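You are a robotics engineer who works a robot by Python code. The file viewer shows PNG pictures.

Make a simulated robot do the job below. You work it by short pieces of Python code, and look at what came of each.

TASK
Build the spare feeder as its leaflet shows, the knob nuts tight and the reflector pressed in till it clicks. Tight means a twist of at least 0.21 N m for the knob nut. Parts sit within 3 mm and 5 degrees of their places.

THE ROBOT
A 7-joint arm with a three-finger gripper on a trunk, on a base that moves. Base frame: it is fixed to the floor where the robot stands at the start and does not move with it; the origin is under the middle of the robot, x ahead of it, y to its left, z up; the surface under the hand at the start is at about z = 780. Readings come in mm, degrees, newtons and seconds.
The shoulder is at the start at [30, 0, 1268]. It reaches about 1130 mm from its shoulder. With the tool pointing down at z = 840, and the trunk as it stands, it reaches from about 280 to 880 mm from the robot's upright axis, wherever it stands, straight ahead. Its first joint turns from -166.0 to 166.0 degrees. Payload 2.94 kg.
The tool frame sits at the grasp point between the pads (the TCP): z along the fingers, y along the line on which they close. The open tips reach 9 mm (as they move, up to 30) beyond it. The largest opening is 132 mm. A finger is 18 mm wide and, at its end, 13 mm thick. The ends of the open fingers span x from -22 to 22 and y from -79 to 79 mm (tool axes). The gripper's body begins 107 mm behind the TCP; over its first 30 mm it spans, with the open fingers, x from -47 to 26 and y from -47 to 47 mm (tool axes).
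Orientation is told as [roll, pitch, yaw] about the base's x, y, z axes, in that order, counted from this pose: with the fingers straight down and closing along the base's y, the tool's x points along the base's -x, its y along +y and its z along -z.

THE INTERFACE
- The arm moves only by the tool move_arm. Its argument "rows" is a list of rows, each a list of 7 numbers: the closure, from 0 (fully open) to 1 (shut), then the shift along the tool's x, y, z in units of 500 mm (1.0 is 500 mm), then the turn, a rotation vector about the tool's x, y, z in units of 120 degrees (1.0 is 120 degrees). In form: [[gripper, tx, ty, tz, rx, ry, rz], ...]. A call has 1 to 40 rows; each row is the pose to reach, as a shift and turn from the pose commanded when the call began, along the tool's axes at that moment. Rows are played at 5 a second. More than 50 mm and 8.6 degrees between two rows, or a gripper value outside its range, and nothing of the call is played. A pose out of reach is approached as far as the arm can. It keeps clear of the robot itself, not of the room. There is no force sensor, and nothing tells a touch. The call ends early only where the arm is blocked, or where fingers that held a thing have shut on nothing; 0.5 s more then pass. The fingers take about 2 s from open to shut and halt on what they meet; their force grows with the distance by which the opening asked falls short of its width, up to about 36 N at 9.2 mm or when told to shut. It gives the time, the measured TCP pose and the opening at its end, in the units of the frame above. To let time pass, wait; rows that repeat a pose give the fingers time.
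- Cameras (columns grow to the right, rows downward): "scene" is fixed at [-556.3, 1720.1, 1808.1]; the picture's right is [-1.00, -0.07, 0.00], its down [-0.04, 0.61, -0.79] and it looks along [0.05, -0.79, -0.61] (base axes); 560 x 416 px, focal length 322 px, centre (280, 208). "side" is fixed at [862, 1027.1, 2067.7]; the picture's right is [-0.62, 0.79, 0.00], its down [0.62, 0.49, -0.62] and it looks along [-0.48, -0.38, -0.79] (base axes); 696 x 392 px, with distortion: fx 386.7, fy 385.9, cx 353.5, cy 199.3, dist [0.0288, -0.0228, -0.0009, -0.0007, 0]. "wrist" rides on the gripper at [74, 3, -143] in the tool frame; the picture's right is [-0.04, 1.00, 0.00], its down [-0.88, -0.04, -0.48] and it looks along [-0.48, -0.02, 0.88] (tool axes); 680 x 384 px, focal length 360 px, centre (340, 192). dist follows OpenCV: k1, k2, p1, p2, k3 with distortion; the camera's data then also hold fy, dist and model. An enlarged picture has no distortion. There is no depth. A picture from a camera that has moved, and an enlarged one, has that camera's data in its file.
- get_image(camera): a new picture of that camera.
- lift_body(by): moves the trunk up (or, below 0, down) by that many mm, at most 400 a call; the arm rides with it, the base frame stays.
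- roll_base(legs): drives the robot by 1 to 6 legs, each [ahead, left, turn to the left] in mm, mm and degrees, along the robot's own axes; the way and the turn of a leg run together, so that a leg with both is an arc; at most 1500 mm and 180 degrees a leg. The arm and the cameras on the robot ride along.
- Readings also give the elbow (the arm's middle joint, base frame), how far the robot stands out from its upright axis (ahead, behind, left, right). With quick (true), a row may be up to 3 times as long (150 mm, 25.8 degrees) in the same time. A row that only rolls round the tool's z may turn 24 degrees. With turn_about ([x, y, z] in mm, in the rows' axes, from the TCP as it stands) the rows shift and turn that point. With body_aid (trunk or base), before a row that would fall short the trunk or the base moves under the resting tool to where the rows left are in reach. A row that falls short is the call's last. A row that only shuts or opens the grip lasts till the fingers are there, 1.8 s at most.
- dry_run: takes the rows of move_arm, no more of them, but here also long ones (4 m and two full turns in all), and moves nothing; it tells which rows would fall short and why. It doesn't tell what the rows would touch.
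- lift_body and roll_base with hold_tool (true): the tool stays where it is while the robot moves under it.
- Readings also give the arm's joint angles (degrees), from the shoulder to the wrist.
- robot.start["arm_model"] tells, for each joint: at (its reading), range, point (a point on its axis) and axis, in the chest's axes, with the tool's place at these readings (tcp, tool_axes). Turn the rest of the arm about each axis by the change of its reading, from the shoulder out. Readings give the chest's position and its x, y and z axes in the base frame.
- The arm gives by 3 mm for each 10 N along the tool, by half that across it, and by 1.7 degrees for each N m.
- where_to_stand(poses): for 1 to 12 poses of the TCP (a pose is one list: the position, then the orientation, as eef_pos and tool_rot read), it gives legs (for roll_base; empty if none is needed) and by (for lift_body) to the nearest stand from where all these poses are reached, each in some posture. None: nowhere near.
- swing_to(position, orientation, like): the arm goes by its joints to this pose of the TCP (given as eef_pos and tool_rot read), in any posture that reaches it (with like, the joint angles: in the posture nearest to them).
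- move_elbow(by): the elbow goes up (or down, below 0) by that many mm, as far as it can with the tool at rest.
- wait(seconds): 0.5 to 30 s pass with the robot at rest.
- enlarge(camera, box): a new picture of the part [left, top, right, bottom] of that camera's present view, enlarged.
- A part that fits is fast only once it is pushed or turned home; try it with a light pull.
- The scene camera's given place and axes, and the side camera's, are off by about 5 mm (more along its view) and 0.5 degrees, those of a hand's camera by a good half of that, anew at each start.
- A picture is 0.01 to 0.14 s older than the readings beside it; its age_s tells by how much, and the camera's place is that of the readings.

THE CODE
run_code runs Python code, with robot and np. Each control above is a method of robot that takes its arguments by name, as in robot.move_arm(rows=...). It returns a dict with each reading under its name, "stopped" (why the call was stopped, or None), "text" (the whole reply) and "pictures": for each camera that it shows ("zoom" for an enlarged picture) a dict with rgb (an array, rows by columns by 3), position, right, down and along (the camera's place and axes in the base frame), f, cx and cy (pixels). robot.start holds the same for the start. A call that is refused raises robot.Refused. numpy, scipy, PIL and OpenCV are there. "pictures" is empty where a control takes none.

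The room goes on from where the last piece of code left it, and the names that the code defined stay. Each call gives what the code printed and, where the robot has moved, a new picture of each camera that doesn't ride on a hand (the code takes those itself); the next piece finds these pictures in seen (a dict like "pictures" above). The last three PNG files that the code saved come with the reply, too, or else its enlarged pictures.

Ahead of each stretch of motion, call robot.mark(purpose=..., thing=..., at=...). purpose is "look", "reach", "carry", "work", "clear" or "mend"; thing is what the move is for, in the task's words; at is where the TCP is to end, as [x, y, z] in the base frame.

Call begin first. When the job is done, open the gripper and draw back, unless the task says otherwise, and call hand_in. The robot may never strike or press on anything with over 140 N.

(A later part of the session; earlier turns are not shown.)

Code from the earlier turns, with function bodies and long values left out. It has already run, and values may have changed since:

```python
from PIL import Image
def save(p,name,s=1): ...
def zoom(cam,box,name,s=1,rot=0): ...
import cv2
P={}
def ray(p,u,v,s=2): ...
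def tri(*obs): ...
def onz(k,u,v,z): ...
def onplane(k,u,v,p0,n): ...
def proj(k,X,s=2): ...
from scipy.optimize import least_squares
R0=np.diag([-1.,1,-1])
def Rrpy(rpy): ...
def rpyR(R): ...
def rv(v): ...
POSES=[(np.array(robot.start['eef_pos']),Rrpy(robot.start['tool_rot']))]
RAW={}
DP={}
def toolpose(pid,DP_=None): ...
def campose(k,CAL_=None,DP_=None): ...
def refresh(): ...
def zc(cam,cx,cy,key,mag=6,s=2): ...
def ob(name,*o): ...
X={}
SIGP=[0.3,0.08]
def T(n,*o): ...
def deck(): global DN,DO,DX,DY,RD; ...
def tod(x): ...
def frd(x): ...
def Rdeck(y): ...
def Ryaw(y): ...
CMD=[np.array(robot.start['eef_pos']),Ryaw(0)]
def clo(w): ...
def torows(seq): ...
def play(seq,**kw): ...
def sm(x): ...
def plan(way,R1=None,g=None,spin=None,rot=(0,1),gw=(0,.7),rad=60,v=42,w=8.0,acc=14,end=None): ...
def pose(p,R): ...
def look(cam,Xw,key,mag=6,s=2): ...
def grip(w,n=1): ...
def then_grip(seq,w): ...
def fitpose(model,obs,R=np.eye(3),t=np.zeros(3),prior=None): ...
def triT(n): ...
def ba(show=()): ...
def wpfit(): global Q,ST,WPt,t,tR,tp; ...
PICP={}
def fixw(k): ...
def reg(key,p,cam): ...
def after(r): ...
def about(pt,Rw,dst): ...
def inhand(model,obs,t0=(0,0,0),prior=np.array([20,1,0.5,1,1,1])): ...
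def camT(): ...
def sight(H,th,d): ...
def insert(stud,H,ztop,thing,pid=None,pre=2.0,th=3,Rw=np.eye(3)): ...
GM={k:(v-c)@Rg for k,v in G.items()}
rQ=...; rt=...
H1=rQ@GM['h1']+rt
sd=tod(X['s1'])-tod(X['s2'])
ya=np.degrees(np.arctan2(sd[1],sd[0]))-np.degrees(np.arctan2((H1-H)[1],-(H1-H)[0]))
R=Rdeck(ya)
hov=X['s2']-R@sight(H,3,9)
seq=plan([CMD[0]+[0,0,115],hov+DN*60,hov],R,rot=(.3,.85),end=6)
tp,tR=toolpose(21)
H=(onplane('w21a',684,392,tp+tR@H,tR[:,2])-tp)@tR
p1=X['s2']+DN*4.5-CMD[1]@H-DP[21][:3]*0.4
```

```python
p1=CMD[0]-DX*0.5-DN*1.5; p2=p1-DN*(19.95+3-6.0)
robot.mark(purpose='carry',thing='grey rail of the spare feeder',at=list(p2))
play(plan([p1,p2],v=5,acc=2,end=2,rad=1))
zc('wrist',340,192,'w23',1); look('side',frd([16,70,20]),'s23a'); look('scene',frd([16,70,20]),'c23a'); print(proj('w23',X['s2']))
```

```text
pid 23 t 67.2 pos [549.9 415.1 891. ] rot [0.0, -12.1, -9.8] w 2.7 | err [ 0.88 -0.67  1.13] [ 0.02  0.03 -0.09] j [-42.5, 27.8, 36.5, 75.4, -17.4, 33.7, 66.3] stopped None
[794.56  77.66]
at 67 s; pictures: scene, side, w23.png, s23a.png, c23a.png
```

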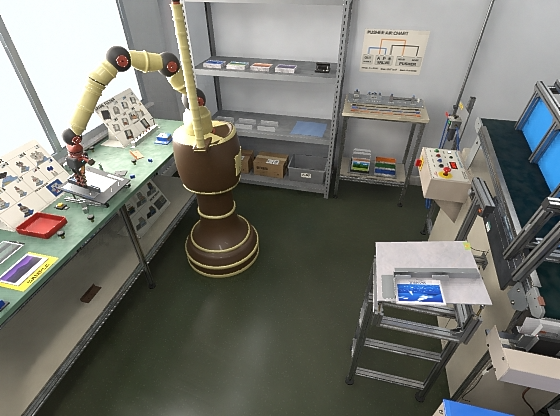

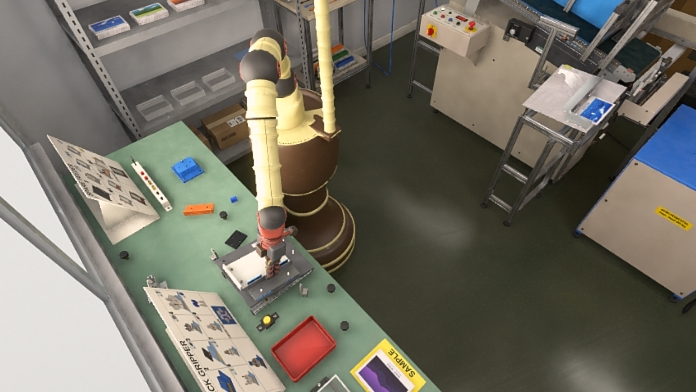

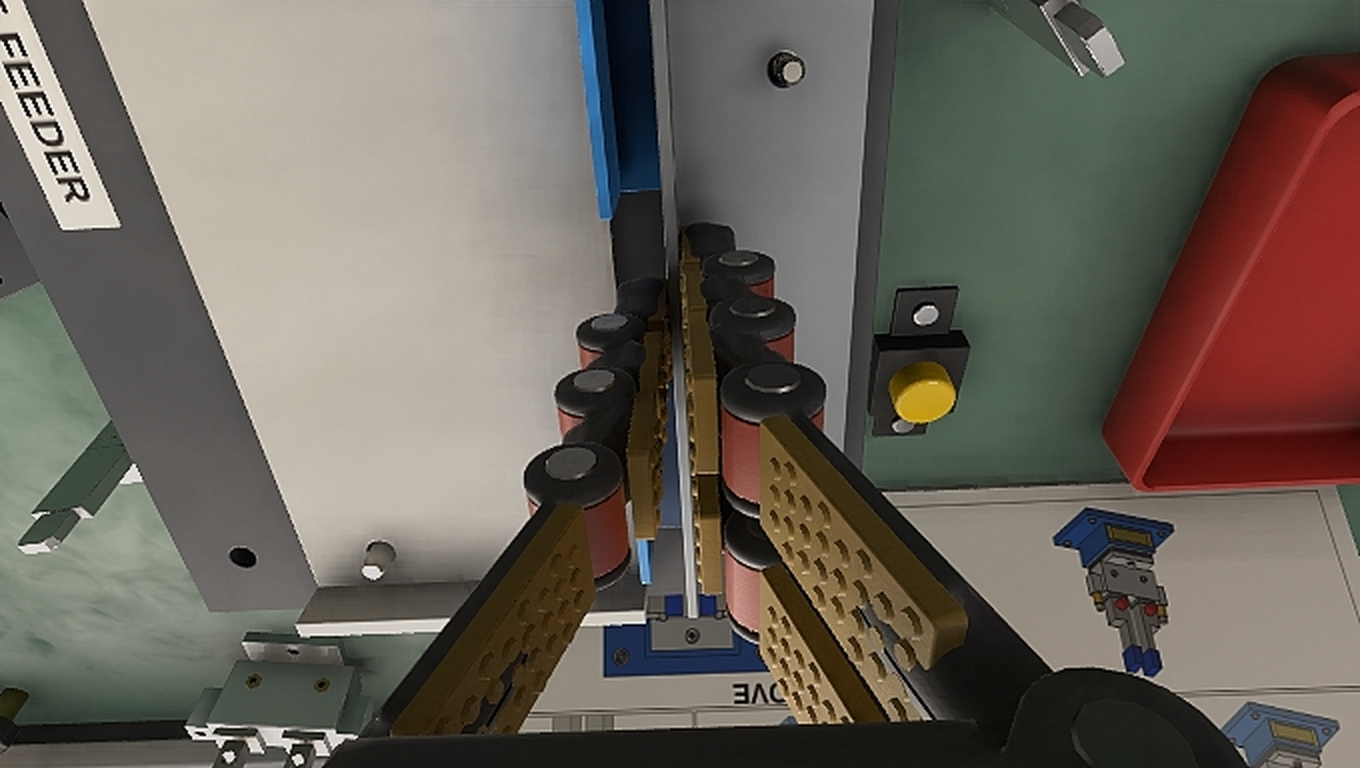

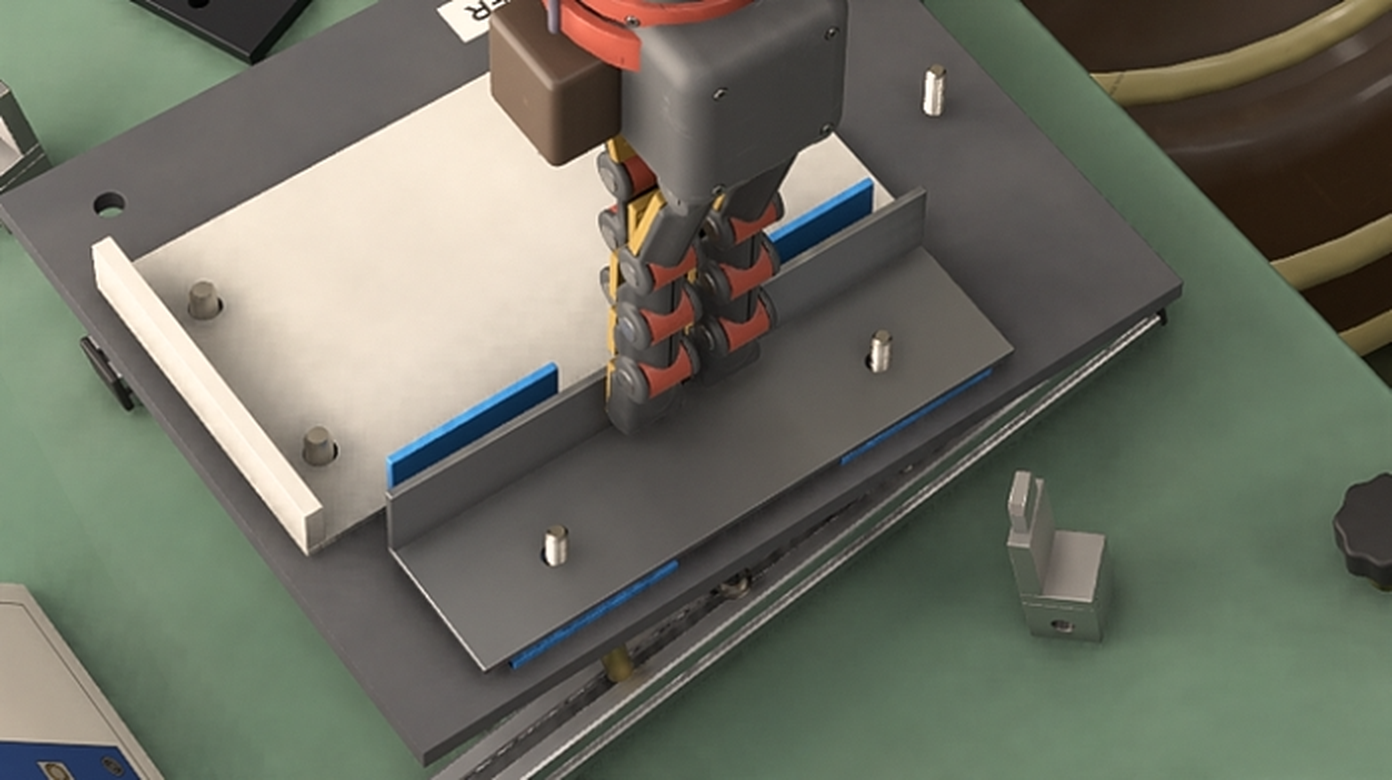

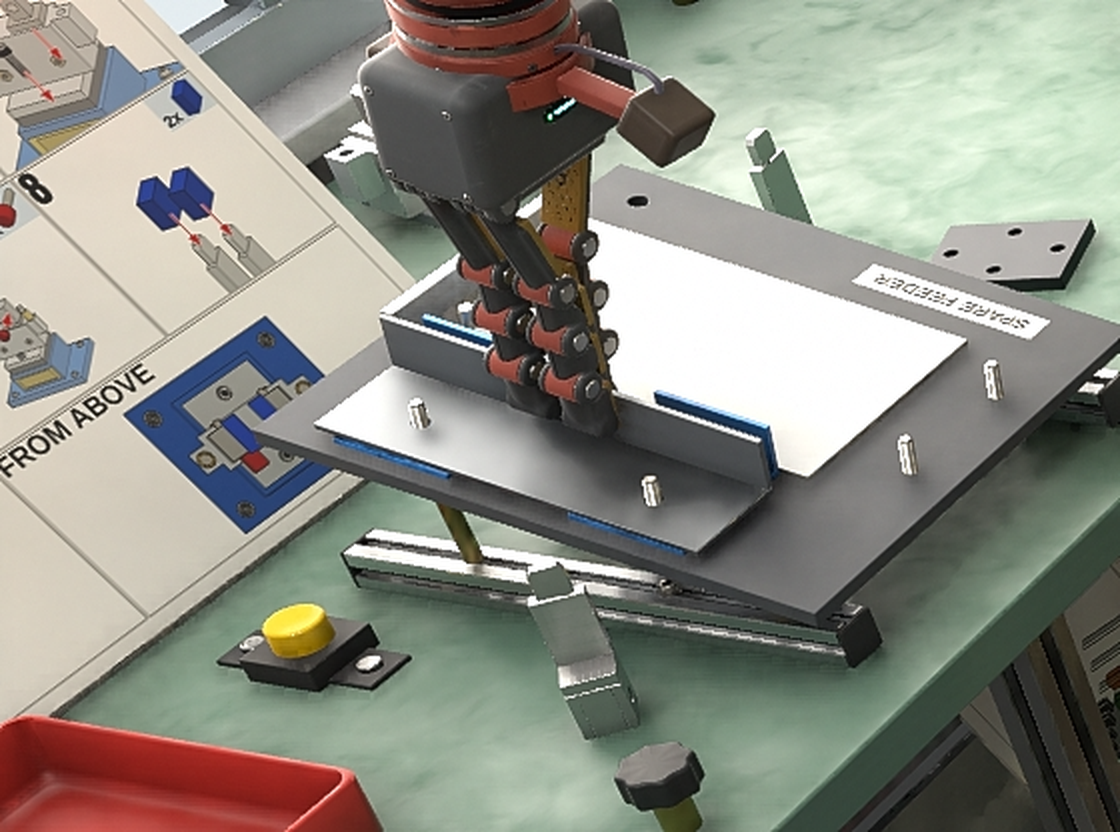

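```python
def bgmask(k):
    a=np.asarray(P[k]['rgb']).astype(float); a=cv2.GaussianBlur(a,(0,0),0.6); s=a.sum(2)+1
    return ((a[...,1]-a[...,0])/s>0.025)&(a[...,2]/s>0.26)&(s>150)
def contour(k,Xw,mask=None):
    m=(~bgmask(k) if mask is None else mask).astype('uint8'); m=cv2.morphologyEx(m,cv2.MORPH_CLOSE,np.ones((3,3)))
    cs,_=cv2.findContours(m,cv2.RETR_EXTERNAL,cv2.CHAIN_APPROX_NONE); uv=proj(k,Xw,1)
    c=max(cs,key=lambda c:cv2.pointPolygonTest(c,(float(uv[0]),float(uv[1])),True))[:,0].astype(float)+.5
    return c[::max(1,len(c)//120)]*2
def rays(k,uv):
    p=P[k]; d=p['along']+np.outer((uv[:,0]/2-p['cx'])/p['f'],p['right'])+np.outer((uv[:,1]/2-p['cy'])/p['f'],p['down']); return p['position'],d
def ksd(o,d,top,Rk,ph,sh):
    Rm,A,hh,rh,Ht=sh
    o=(o-top)@Rk; d=d@Rk
    z=np.linspace(-0.5,-hh,25); q=o[:2]+d[:,None,:2]*((z-o[2])[None,:]/d[:,2:3])[...,None]
    a=(np.hypot(q[...,0],q[...,1])-Rm-A*np.cos(8*(np.arctan2(q[...,1],q[...,0])-np.radians(ph)))).min(1)
    z=np.linspace(-hh,-Ht,25); q=o[:2]+d[:,None,:2]*((z-o[2])[None,:]/d[:,2:3])[...,None]
    return np.minimum(a,(np.hypot(q[...,0],q[...,1])-rh).min(1))
k1=np.array([469,41,811.]); data=[rays(k,contour(k,k1)) for k in('w8k','w14k','w0a')]
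best=None
for ph in (0,15,30):
    f=lambda x:np.r_[np.concatenate([ksd(o+np.r_[x[9+2*i:11+2*i],0],d,x[:3],np.eye(3),x[3],x[4:9]) for i,(o,d) in enumerate(data)]),x[9:]*1.0]
    s=least_squares(f,np.r_[k1,ph,16,1,13,7,34,np.zeros(6)],loss='soft_l1',f_scale=.2)
    if best is None or s.cost<best.cost: best=s
print(best.x,np.abs(best.fun).mean()); SH=best.x[4:9]; KN={'k1':best.x[:4].copy()}
def kfit(keys,top,Rk=np.eye(3),zs=0.05,masks=None,pts_=None):
    data=[rays(k,contour(k,top) if pts_ is None else np.array(pts_[i],float)) for i,k in enumerate(keys)]; best=None
    for ph in (0,11,22,33):
        f=lambda x:np.r_[np.concatenate([ksd(o,d,top+Rk@x[:3],Rk,x[3],SH) for o,d in data]),x[2]*0.2/zs]
        s=least_squares(f,np.r_[0,0,0,ph],loss='soft_l1',f_scale=.2)
        if best is None or s.cost<best.cost: best=s
    print('kfit',top+Rk@best.x[:3],best.x[3]%45,'med',np.median(np.abs(best.fun))); return np.r_[top+Rk@best.x[:3],best.x[3]%45]
zt=KN['k1'][2]
kfit(['s2'],KN['k1'][:3])
KN['k2']=kfit(['s3'],onz('s3',217,432,zt));KN['k3']=kfit(['s4','s16a'],onz('s4',1001,124,zt));KN['k4']=kfit(['s4'],onz('s4',1162,568,zt))
print('rail wall top',tod(tri(('s23a',386,492),('c23a',381,316))[0]),tod(CMD[0]+CMD[1]@(rQ@GM['w1']+rt)))
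print('jaw2',tod(T('jaw2 top',('s4',641,90),('c4',695,233))))
```

```text
[469.57  39.77 812.32  24.25  13.87  -0.8   13.01   7.1   33.97   0.1
  -0.5    0.12   0.13  -0.65   0.08] 0.3147478153604166
kfit [470.3   40.45 812.3 ] 25.021868256989972 med 0.4563070563100142
kfit [ 816.63 -103.26  812.33] 30.721708307592657 med 0.2367296228382848
kfit [446.28 588.58 812.3 ] 16.61676757644177 med 0.3029965248620702
kfit [520.69 710.21 812.31] 39.76186233652475 med 0.27082632228864545
rail wall top [106.84  59.04  34.44] [105.3   59.46  33.19]
jaw2 top [516.73 515.37 854.99] [0.1, 0.1]
jaw2 [-39.13 152.95  19.94]
at 67 s; pictures: none, as the robot has not moved
```

```python
SH[1]=-SH[1]
for k in KN: KN[k][3]=(KN[k][3]+22.5)%45
def kdraw(k,kn,Rk=np.eye(3),cont=True,crop=None):
    im=cv2.resize(np.asarray(P[k]['rgb']).astype('uint8'),None,fx=2,fy=2,interpolation=cv2.INTER_CUBIC)
    th=np.linspace(0,2*np.pi,200); r=SH[0]+SH[1]*np.cos(8*(th-np.radians(kn[3])))
    for rr,z in((r,-.5),(r,-SH[2]),(SH[3]+0*r,-SH[4])):
        uv=proj(k,kn[:3]+np.stack([rr*np.cos(th),rr*np.sin(th),z+0*th],1)@Rk.T); cv2.polylines(im,[np.round((uv-.5)*16).astype('int32')],True,(255,0,0),1,cv2.LINE_AA,4)
    if cont:
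        for u,v in contour(k,kn[:3]): cv2.circle(im,(int(u),int(v)),1,(0,0,255),-1)
    if crop:
        u,v=proj(k,kn[:3]-Rk[:,2]*12).astype(int); im=cv2.resize(im[max(v-crop,0):v+crop,max(u-crop,0):u+crop],(450,450),interpolation=cv2.INTER_CUBIC)
    return im
Image.fromarray(np.vstack([np.hstack([kdraw('w8k',KN['k1'],crop=370),kdraw('w14k',KN['k1'],crop=350),kdraw('w0a',KN['k1'],crop=160)]),np.hstack([kdraw('s3',KN['k2'],crop=80),kdraw('s4',KN['k3'],crop=80),kdraw('s4',KN['k4'],crop=80)])])).save('a.png'); print(KN)
```

```text
{'k1': array([469.57,  39.77, 812.32,   1.75]), 'k2': array([ 816.63, -103.26,  812.33,    8.22]), 'k3': array([446.28, 588.58, 812.3 ,  39.12]), 'k4': array([520.69, 710.21, 812.31,  17.26])}
at 67 s; pictures: a.png
```

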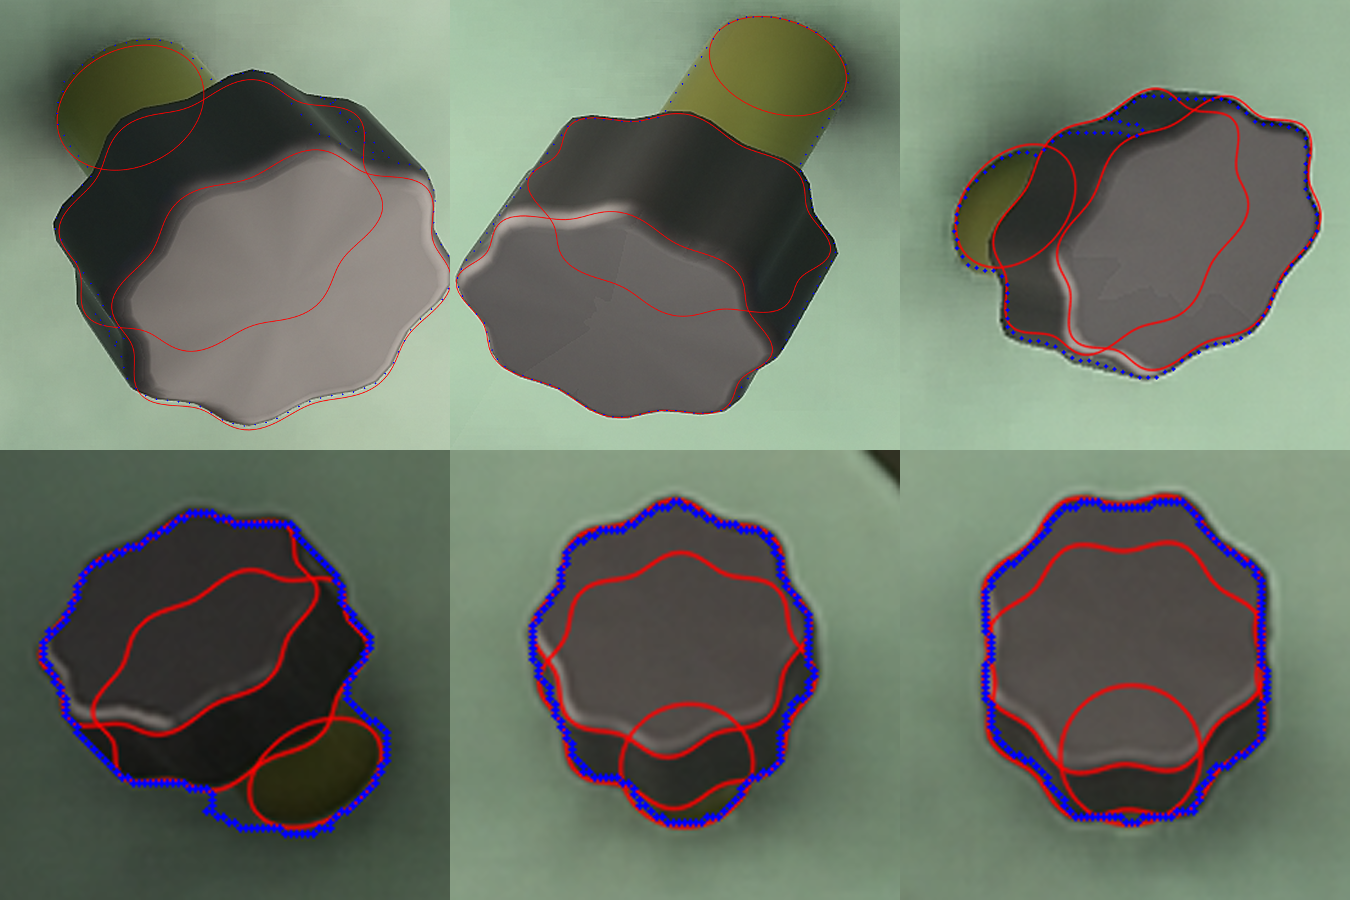

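```python
def bgmask(k):
    a=np.asarray(P[k]['rgb']).astype(float); a=cv2.GaussianBlur(a,(0,0),0.6); s=a.sum(2)+1
    g=((a[...,1]-a[...,0])/s>0.02)&(a[...,2]/s>0.26)
    return g&(s>0.45*np.median(s[g]))
data=[rays(k,contour(k,k1)) for k in('w8k','w14k','w0a')]
f=lambda x:np.r_[np.concatenate([ksd(o+np.r_[x[9+2*i:11+2*i],0],d,x[:3],np.eye(3),x[3],x[4:9]) for i,(o,d) in enumerate(data)]),x[9:]*1.0]
s=least_squares(f,np.r_[KN['k1'],SH,np.zeros(6)],loss='cauchy',f_scale=.15); print(s.x,np.median(np.abs(s.fun))); SH=s.x[4:9]; KN['k1']=s.x[:4].copy()
kn=KN['k3']; yaw=kn[3]+22.5+45
robot.mark(purpose='clear',thing='grey rail of the spare feeder',at=list(CMD[0]))
play(grip(22))
robot.mark(purpose='reach',thing='first knob nut',at=[kn[0],kn[1],831])
h=np.array([kn[0],kn[1],862])
seq=plan([CMD[0]+DN*70,h+[0,0,85],h],Ryaw(yaw),clo(44),rot=(.15,.95),gw=(.3,1),end=7); print(len(seq),robot.dry_run(rows=torows(seq))['text'])
play(seq); n=len(POSES)-1
look('side',frd([0,40,0]),f's{n}a'); look('wrist',kn[:3],f'w{n}a',4); zc('wrist',340,192,f'w{n}',1);
Image.fromarray(kdraw(f'w{n}a',kn,cont=False)).save(f'w{n}a.png')
```

```text
[467.77  36.92 816.05   1.77  13.92   0.77  12.33   7.1   32.87   0.75
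  -6.11  -0.02   2.66  -1.71  -0.  ] 0.07421542004923745
pid 24 t 68.2 pos [550.1 415.1 891. ] rot [-0.1, -12.1, -9.8] w 21.8 | err [ 1.08 -0.67  1.13] [-0.07  0.05 -0.11] j [-42.5, 27.9, 36.4, 75.3, -17.4, 33.9, 66.2] stopped None
21 every row is in reach
pid 25 t 72.8 pos [446.2 586.8 860.8] rot [0.1, 0.2, 106.7] w 44.1 | err [-0.08 -1.78 -1.2 ] [-0.22  0.04  0.08] j [-54.8, 44.3, 26.2, 62.1, -0.2, 47.2, -51.8] stopped None
at 73 s; pictures: scene, side, s25a.png, w25.png, w25a.png
```

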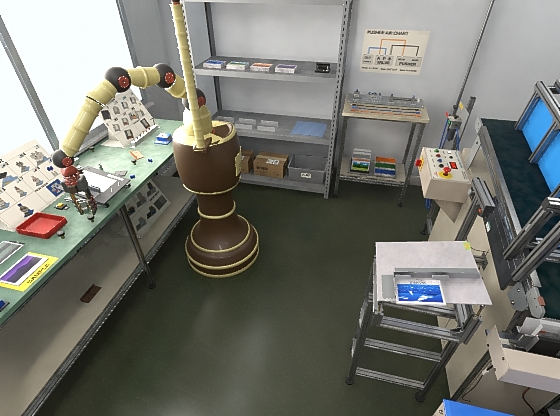

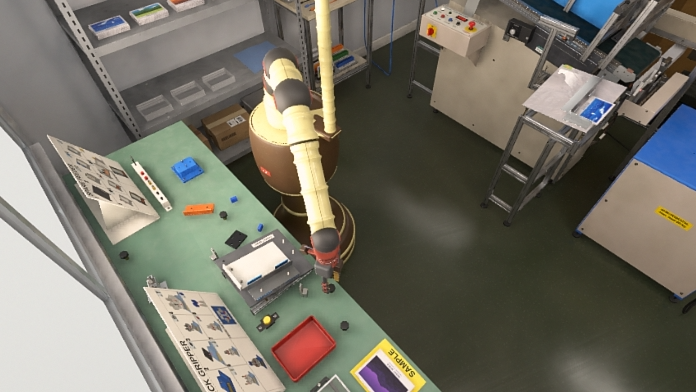

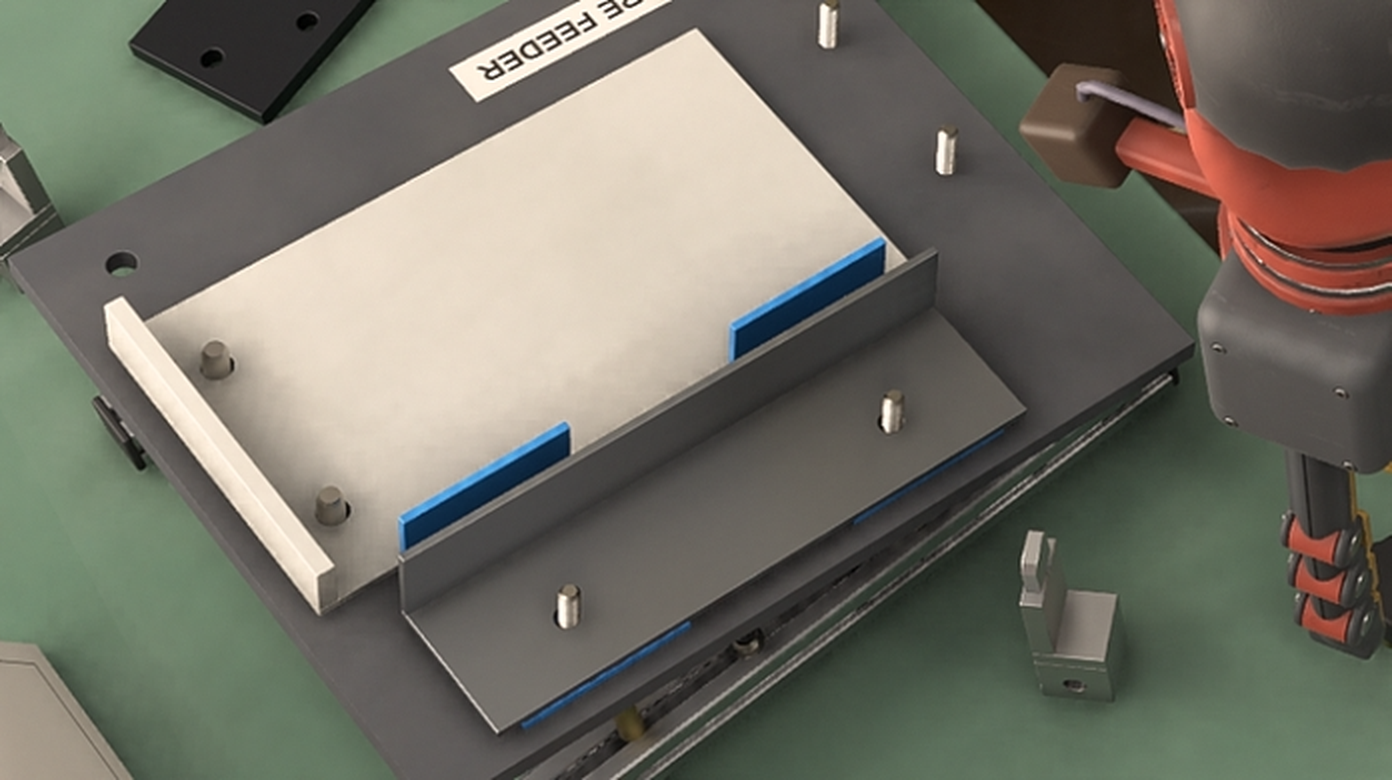

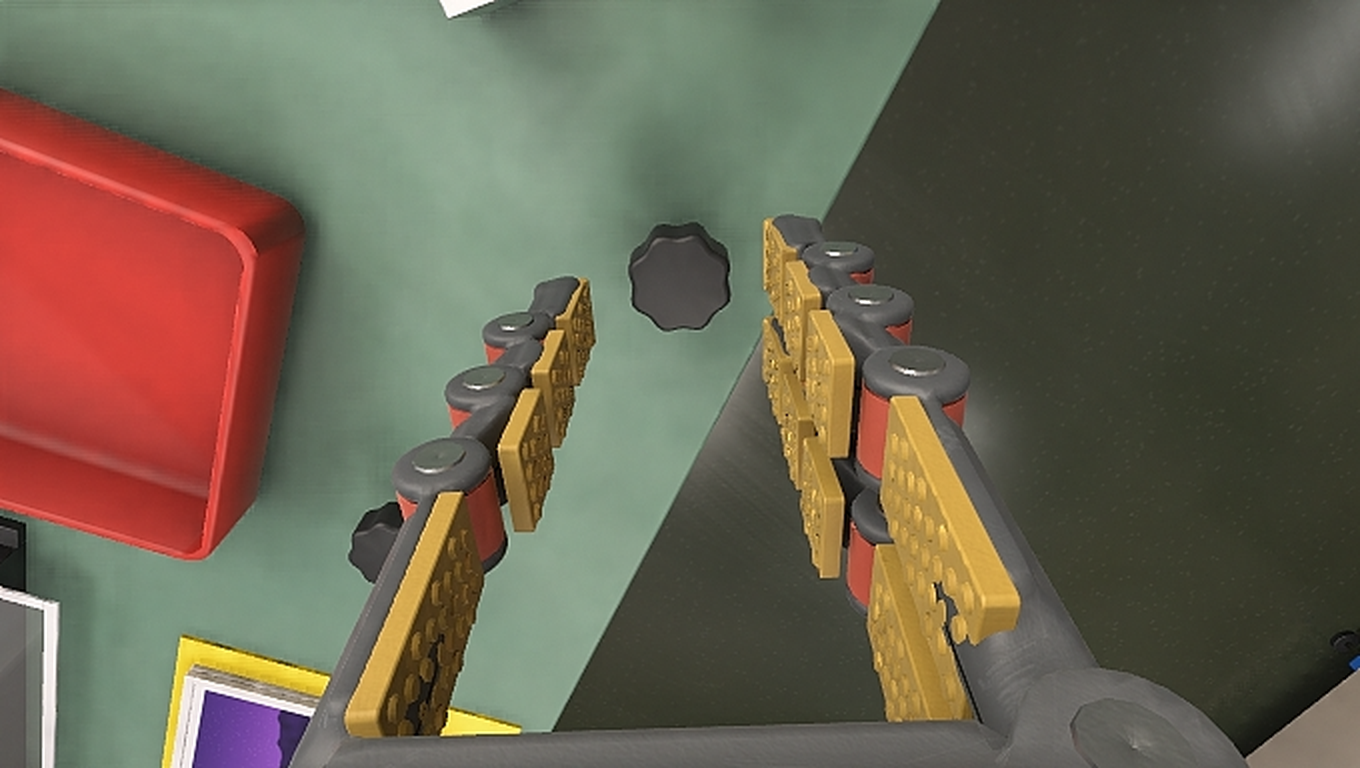

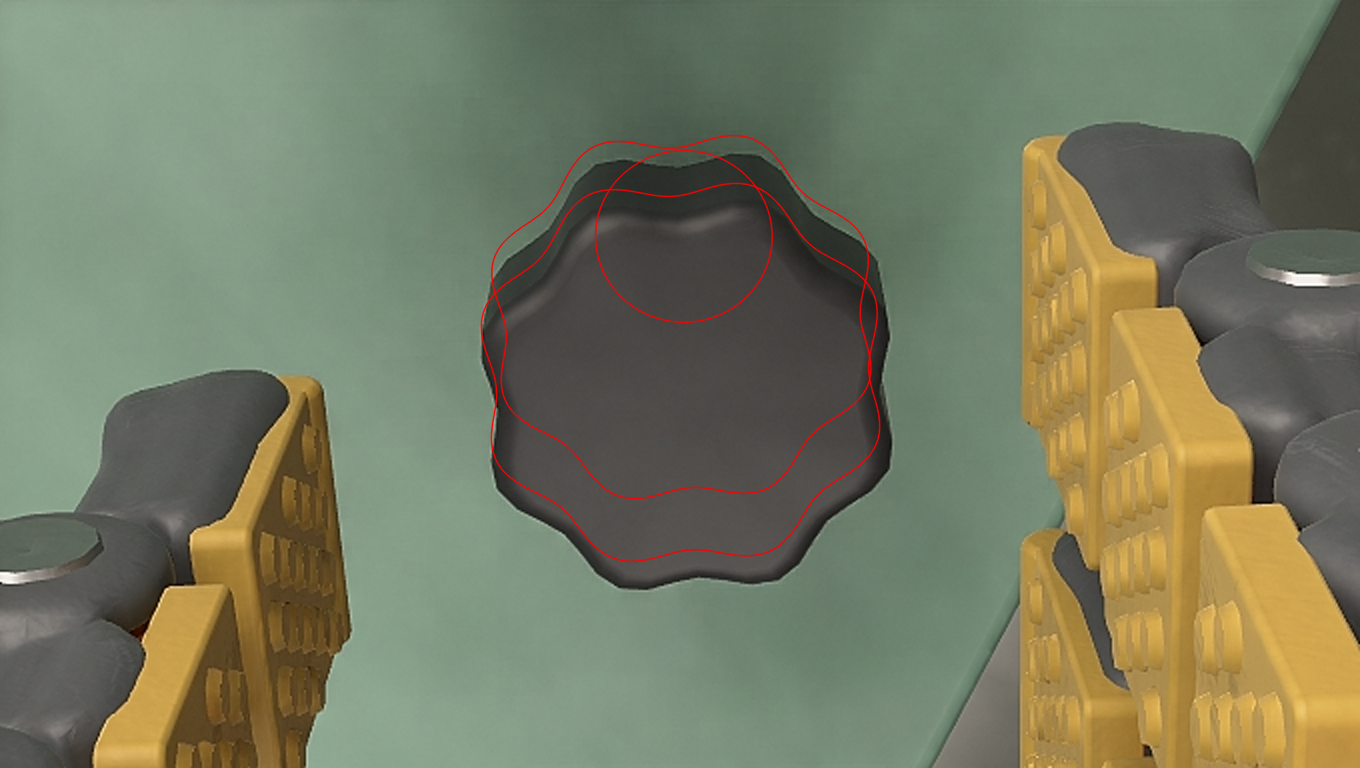

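```python
m8=np.array([(703,125),(738,133),(792,165),(858,174),(890,190),(987,292),(1003,335),(1002,390),(1030,440),(1031,472),(1015,502),(962,553),(932,610),(908,638),(872,654),(805,665),(735,703),(697,710),(662,705),(610,675),(545,667),(510,653),(415,510),(412,457),(379,405),(377,378),(392,347),(432,298),(385,235),(380,200),(402,140),(450,97),(510,75),(560,77),(600,97),(640,143),(668,132)],float)
m14=np.array([(377,463),(385,438),(440,365),(500,290),(558,214),(587,208),(650,214),(697,203),(785,73),(822,56),(870,54),(920,69),(965,100),(988,140),(985,170),(913,291),(927,315),(934,358),(966,402),(971,424),(880,584),(850,603),(820,650),(795,668),(758,673),(697,668),(645,679),(613,677),(585,666),(540,635),(478,613),(450,600),(432,575),(424,537),(388,492)],float)
m25=np.array([(625,160),(678,167),(733,154),(762,156),(785,173),(816,217),(860,241),(878,262),(889,335),(880,390),(892,443),(889,470),(868,494),(826,519),(798,565),(778,580),(750,583),(700,577),(645,589),(620,588),(598,574),(565,534),(517,509),(497,488),(491,460),(497,408),(481,352),(484,320),(495,280),(508,260),(548,232),(575,185),(597,164)],float)
data=[rays('w8k',m8),rays('w14k',m14)]
f=lambda x:np.r_[np.concatenate([ksd(o+np.r_[x[9+2*i:11+2*i],0],d,x[:3],np.eye(3),x[3],x[4:9]) for i,(o,d) in enumerate(data)]),x[9:]*0.5]
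s=least_squares(f,np.r_[469.5,40,812.3,2,14,.8,13,7,34,np.zeros(4)]); print(s.x,np.median(np.abs(s.fun))); SH=s.x[4:9]; KN['k1']=s.x[:4].copy()
print(tri(('s4',1001,124),('c4',806,431)))
top=KN['k3'][:3].copy(); top[2]=KN['k1'][2]
kw=kfit(['w25a'],top,pts_=[m25],zs=.05); kfit(['w25a'],top,pts_=[m25],zs=50); print(kw[:3]-CMD[0],PICP[25][0]-CMD[0])
```

```text
[469.58  40.18 811.7    1.78  14.31   0.86  12.71   7.31  33.62  -0.02
  -0.02   0.02   0.02] 0.05763710179945569
(array([445.8 , 588.14, 811.12]), [0.3, 0.3])
kfit [445.39 590.46 811.71] 39.22452146065475 med 0.08156626824218302
kfit [445.47 590.11 812.68] 39.185763383653324 med 0.04013307268525859
[ -0.89   1.89 -50.29] [-2.27  0.01  0.5 ]
at 73 s; pictures: none, as the robot has not moved
```

```python
tgt=np.array([445.7,589.6,831.5])
play(plan([tgt+[0,0,15],tgt],end=4)); n=len(POSES)-1
look('wrist',CMD[0]-[0,0,20],f'w{n}a',4)
kw=kfit([f'w{n}a'],np.r_[CMD[0][:2],812.2],zs=.3); print((kw[:3]-CMD[0])@CMD[1])
Image.fromarray(kdraw(f'w{n}a',kw)).save(f'w{n}a.png')
```

```text
pid 26 t 74.1 pos [446.1 589.  831.7] rot [0.0, 0.3, 106.6] w 44.1 | err [ 0.4 -0.6  0.2] [-0.29 -0.09 -0.02] j [-54.9, 46.9, 26.6, 60.7, -0.2, 45.5, -51.7] stopped None
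kfit [444.86 590.15 809.67] 39.71788907970529 med 0.1268001958744889
[-0.77  0.65 21.83]
at 74 s; pictures: scene, side, w26a.png
```

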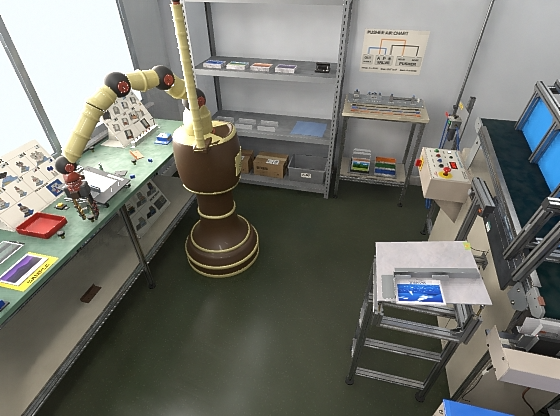

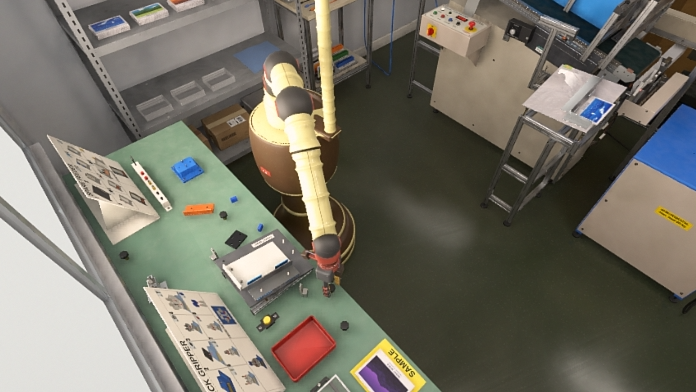

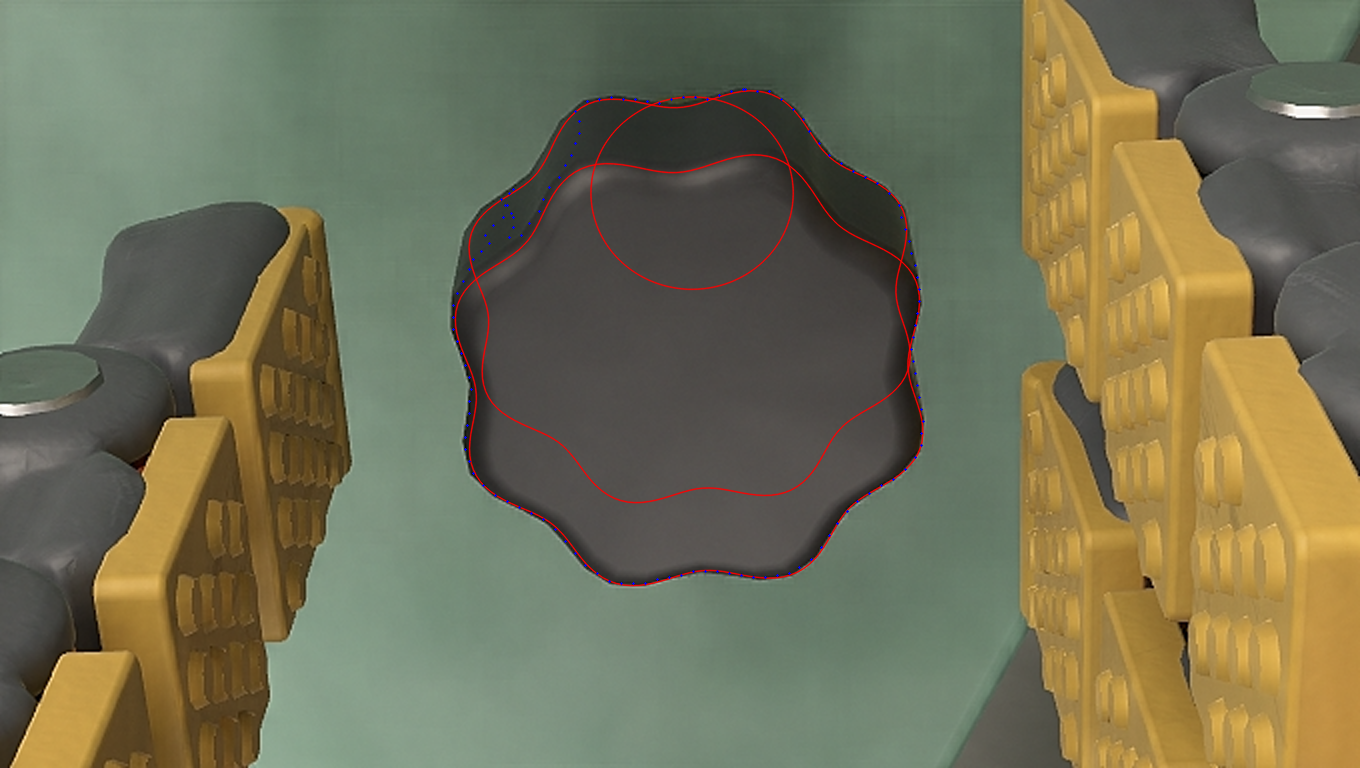

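```python
from scipy.ndimage import map_coordinates, gaussian_filter1d
def ksil(k,kn,Rk):
    H_,W_=P[k]['rgb'].shape[:2]; m=np.zeros((H_*2,W_*2),'uint8'); th=np.linspace(0,2*np.pi,160); r=SH[0]+SH[1]*np.cos(8*(th-np.radians(kn[3])))
    for rr,zz in((r,np.linspace(-.5,-SH[2],30)),(SH[3]+0*r,np.linspace(-SH[2],-SH[4],20))):
        for z in zz: cv2.fillPoly(m,[np.round((proj(k,kn[:3]+np.stack([rr*np.cos(th),rr*np.sin(th),z+0*th],1)@Rk.T)-.5)*16).astype('int32')],1,cv2.LINE_8,4)
    c=max(cv2.findContours(m,cv2.RETR_EXTERNAL,cv2.CHAIN_APPROX_NONE)[0],key=len)[:,0].astype(float)+.5
    c=gaussian_filter1d(c,3,axis=0,mode='wrap'); t=np.roll(c,-2,0)-np.roll(c,2,0); nn=np.stack([t[:,1],-t[:,0]],1); nn/=np.linalg.norm(nn,axis=1)[:,None]
    if ((c-c.mean(0))*nn).sum()<0: nn=-nn
    st=max(1,len(c)//110); return c[::st],nn[::st]
def kedge(k,kn,Rk,rng):
    c,nn=ksil(k,kn,Rk); a=cv2.GaussianBlur(np.log(np.asarray(P[k]['rgb']).astype(float)+15),(0,0),0.6)
    rng=max(3,rng*2*P[k]['f']/np.linalg.norm(kn[:3]-P[k]['position']))
    s=np.arange(-rng,rng+.1,.5); q=c[:,None]+nn[:,None]*s[None,:,None]
    v=np.stack([map_coordinates(a[...,i],[q[...,1]/2-.5,q[...,0]/2-.5],order=1,mode='nearest') for i in range(3)],-1)
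    g=gaussian_filter1d(v.mean(2),1.5,axis=1,order=1); j=g.argmax(1); i=np.arange(len(c)); 
    out=v[i,np.minimum(j+6,len(s)-1)]; pad=(out[:,0]-out[:,2]>0.35)&(out[:,1]-out[:,2]>0.6*(out[:,0]-out[:,2]))
    ok=(g[i,j]>0.012)&~pad
    return q[i,j][ok]
def kfit2(keys,kn,Rk=np.eye(3),zs=0.3,rngs=(2,1,.5),quiet=False):
    kn0=np.array(kn,float); x=np.r_[0,0,0,kn0[3]]
    for rng in rngs:
        kn=np.r_[kn0[:3]+Rk@x[:3],x[3]]; data=[rays(k,kedge(k,kn,Rk,rng)) for k in keys]
        def f(x):
            e=np.concatenate([ksd(o,d,kn0[:3]+Rk@x[:3],Rk,x[3],SH) for o,d in data]); c=rng*.25
            return np.r_[np.sign(e)*c*np.sqrt(np.log1p((e/c)**2)),x[2]*0.5/zs]
        s=least_squares(f,x,diff_step=None); x=s.x
    kn=np.r_[kn0[:3]+Rk@x[:3],x[3]]
    if not quiet: print('kfit',kn,'n',len(s.fun),'med',np.median(np.abs(s.fun)).round(3))
    return kn
kw=kfit2(['w26a'],np.r_[CMD[0][:2],812,39.2],zs=50); print((kw[:3]-CMD[0])@CMD[1])
play(grip(0)); n=len(POSES)-1
look('wrist',CMD[0]-[0,0,20],f'w{n}a',4)
kw=kfit2([f'w{n}a'],kw); print((kw[:3]-CMD[0])@CMD[1])
Image.fromarray(kdraw(f'w{n}a',kw,cont=False)).save(f'w{n}a.png'); look('scene',CMD[0],f'c{n}a');
```

```text
kfit [445.2  589.36 811.5   39.29] n 113 med 0.055
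[ 0.09  0.55 20.  ]
pid 27 t 75.3 pos [446.6 590.1 831. ] rot [0.1, -0.2, 106.6] w 28.1 | err [ 0.9  0.5 -0.5] [ 0.16  0.15 -0.02] j [-54.8, 47.0, 26.6, 60.7, 0.3, 45.3, -52.1] stopped None
kfit [445.83 589.09 811.56  39.74] n 77 med 0.065
[ 0.52  0.02 19.94]
at 75 s; pictures: scene, side, w27a.png, c27a.png
```

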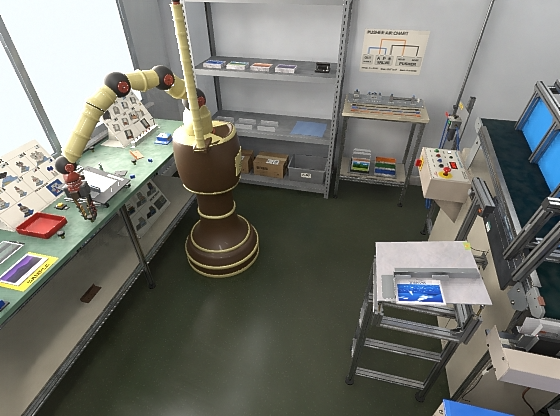

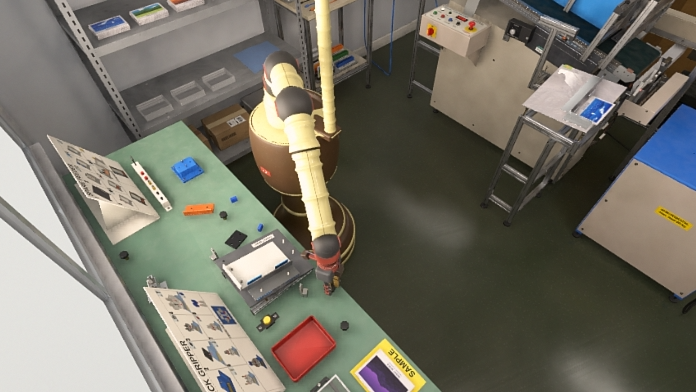

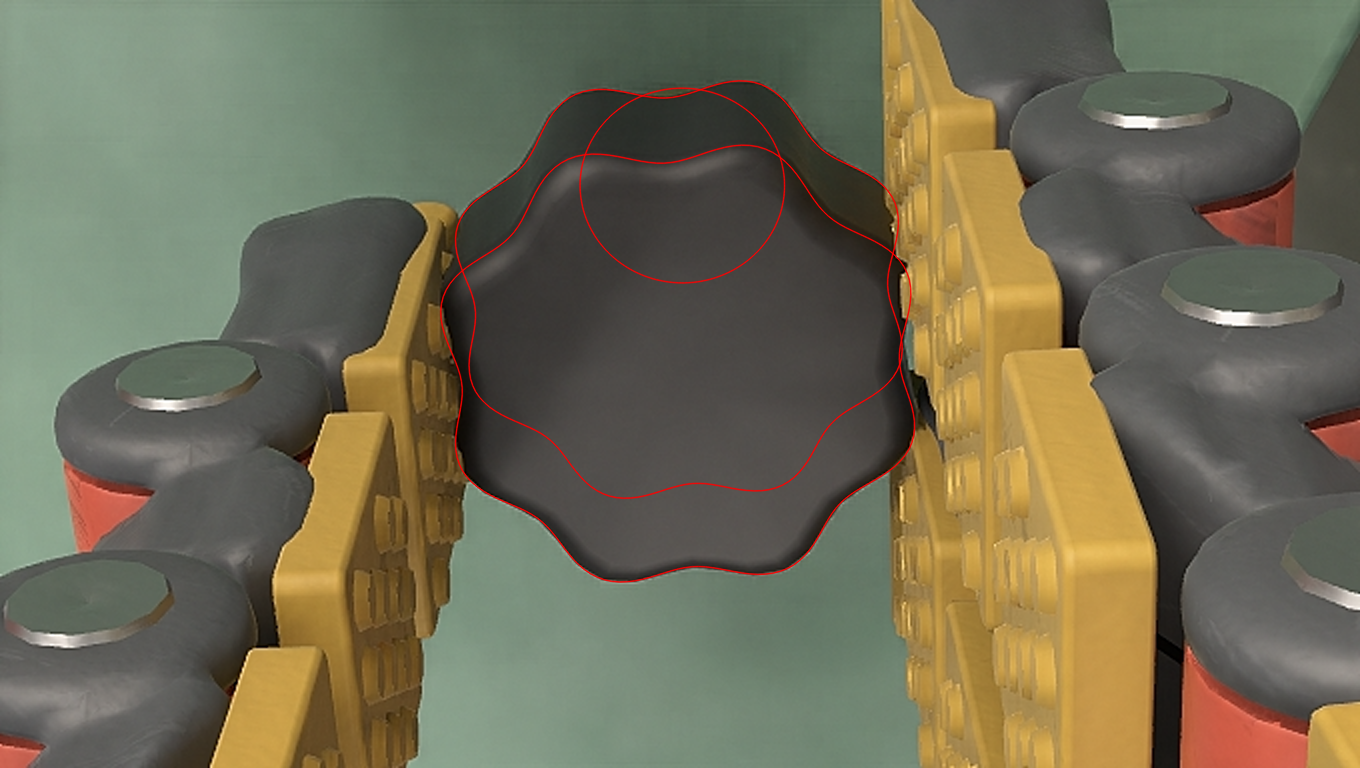

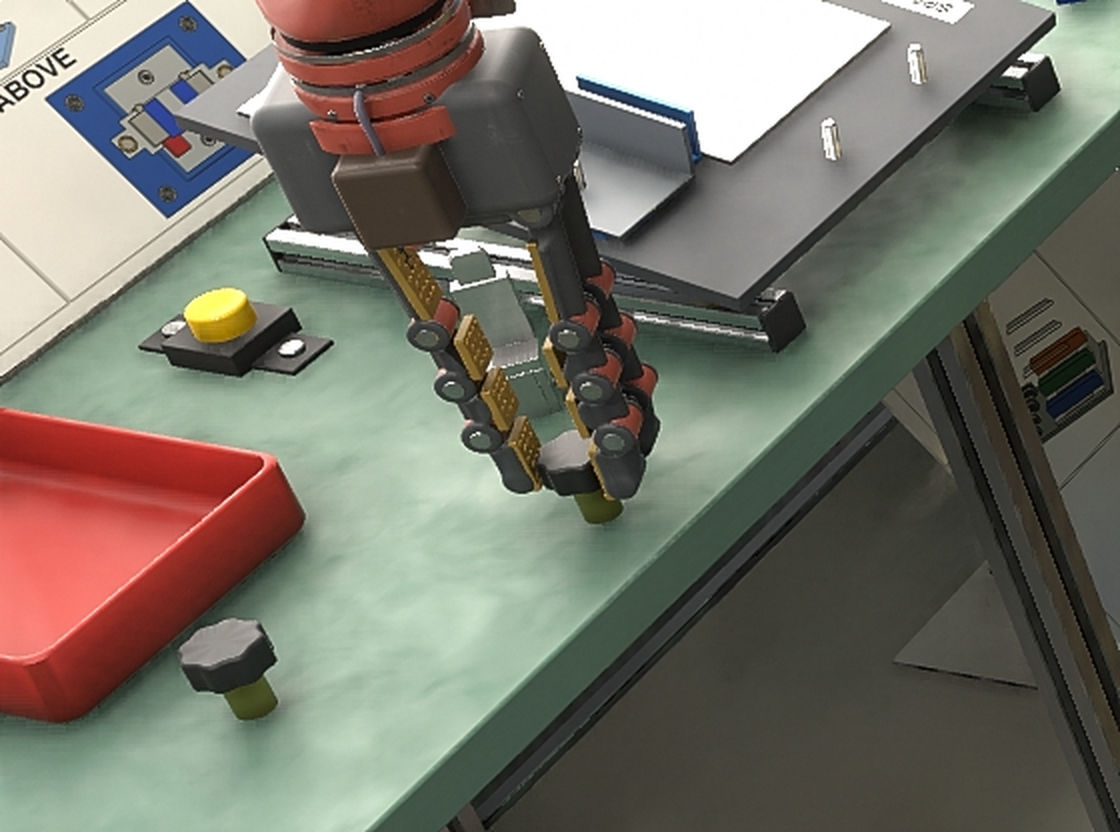

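```python
KT=(kw[:3]-CMD[0])@CMD[1]; KB=KT+[0,0,SH[4]]
R=Rdeck(222); hov=X['s1']+DN*32-R@KB
robot.mark(purpose='carry',thing='first knob nut',at=list(X['s1']-R@KB))
seq=plan([CMD[0]+[0,0,115],hov+DN*30,hov],R,rot=(.08,.92),end=6,rad=70); print(len(seq),robot.dry_run(rows=torows(seq))['text'])
print([ (np.round(p[:2]),round(p[2]-54)) for p,_,_ in seq])
play(seq); n=len(POSES)-1
look('wrist',CMD[0]+CMD[1]@KB,f'w{n}a',4); zc('wrist',340,192,f'w{n}',1); look('scene',X['s1'],f'c{n}a'); print(proj(f'w{n}a',X['s1']))
def Rk_tool(R): return R@R0
def kin(key,KT,zs=.3):
    p,R=toolpose(RAW[key]['pid']); kn=kfit2([key],np.r_[p+R@KT,22.5],Rk_tool(R),zs,quiet=True); t=(kn[:3]-p)@R; print('knob in hand',t,'phase',round(kn[3]-22.5,1)); return t,kn
kin(f'w{n}a',KT);
```

```text
20 every row is in reach
[(array([446., 590.]), 787), (array([446., 590.]), 809), (array([446., 589.]), 833), (array([449., 586.]), 855), (array([454., 581.]), 872), (array([462., 572.]), 886), (array([471., 563.]), 896), (array([481., 552.]), 902), (array([491., 541.]), 907), (array([502., 530.]), 910), (array([513., 518.]), 913), (array([524., 506.]), 917), (array([535., 494.]), 920), (array([548., 481.]), 924), (array([559., 468.]), 927), (array([571., 456.]), 929), (array([582., 445.]), 928), (array([591., 437.]), 921), (array([594., 436.]), 912), (array([594., 436.]), 908)]
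pid 28 t 79.6 pos [592.5 436.4 961.9] rot [8.5, 8.8, -147.1] w 28.1 | err [-1.88  0.32  0.35] [-0.29 -0.02 -0.31] j [-41.4, 31.4, 26.1, 72.9, -14.4, 42.8, -160.9] stopped None
[683.92 252.14]
knob in hand [ 0.59  0.   19.91] phase 0.7
at 80 s; pictures: scene, side, w28a.png, w28.png, c28a.png
```

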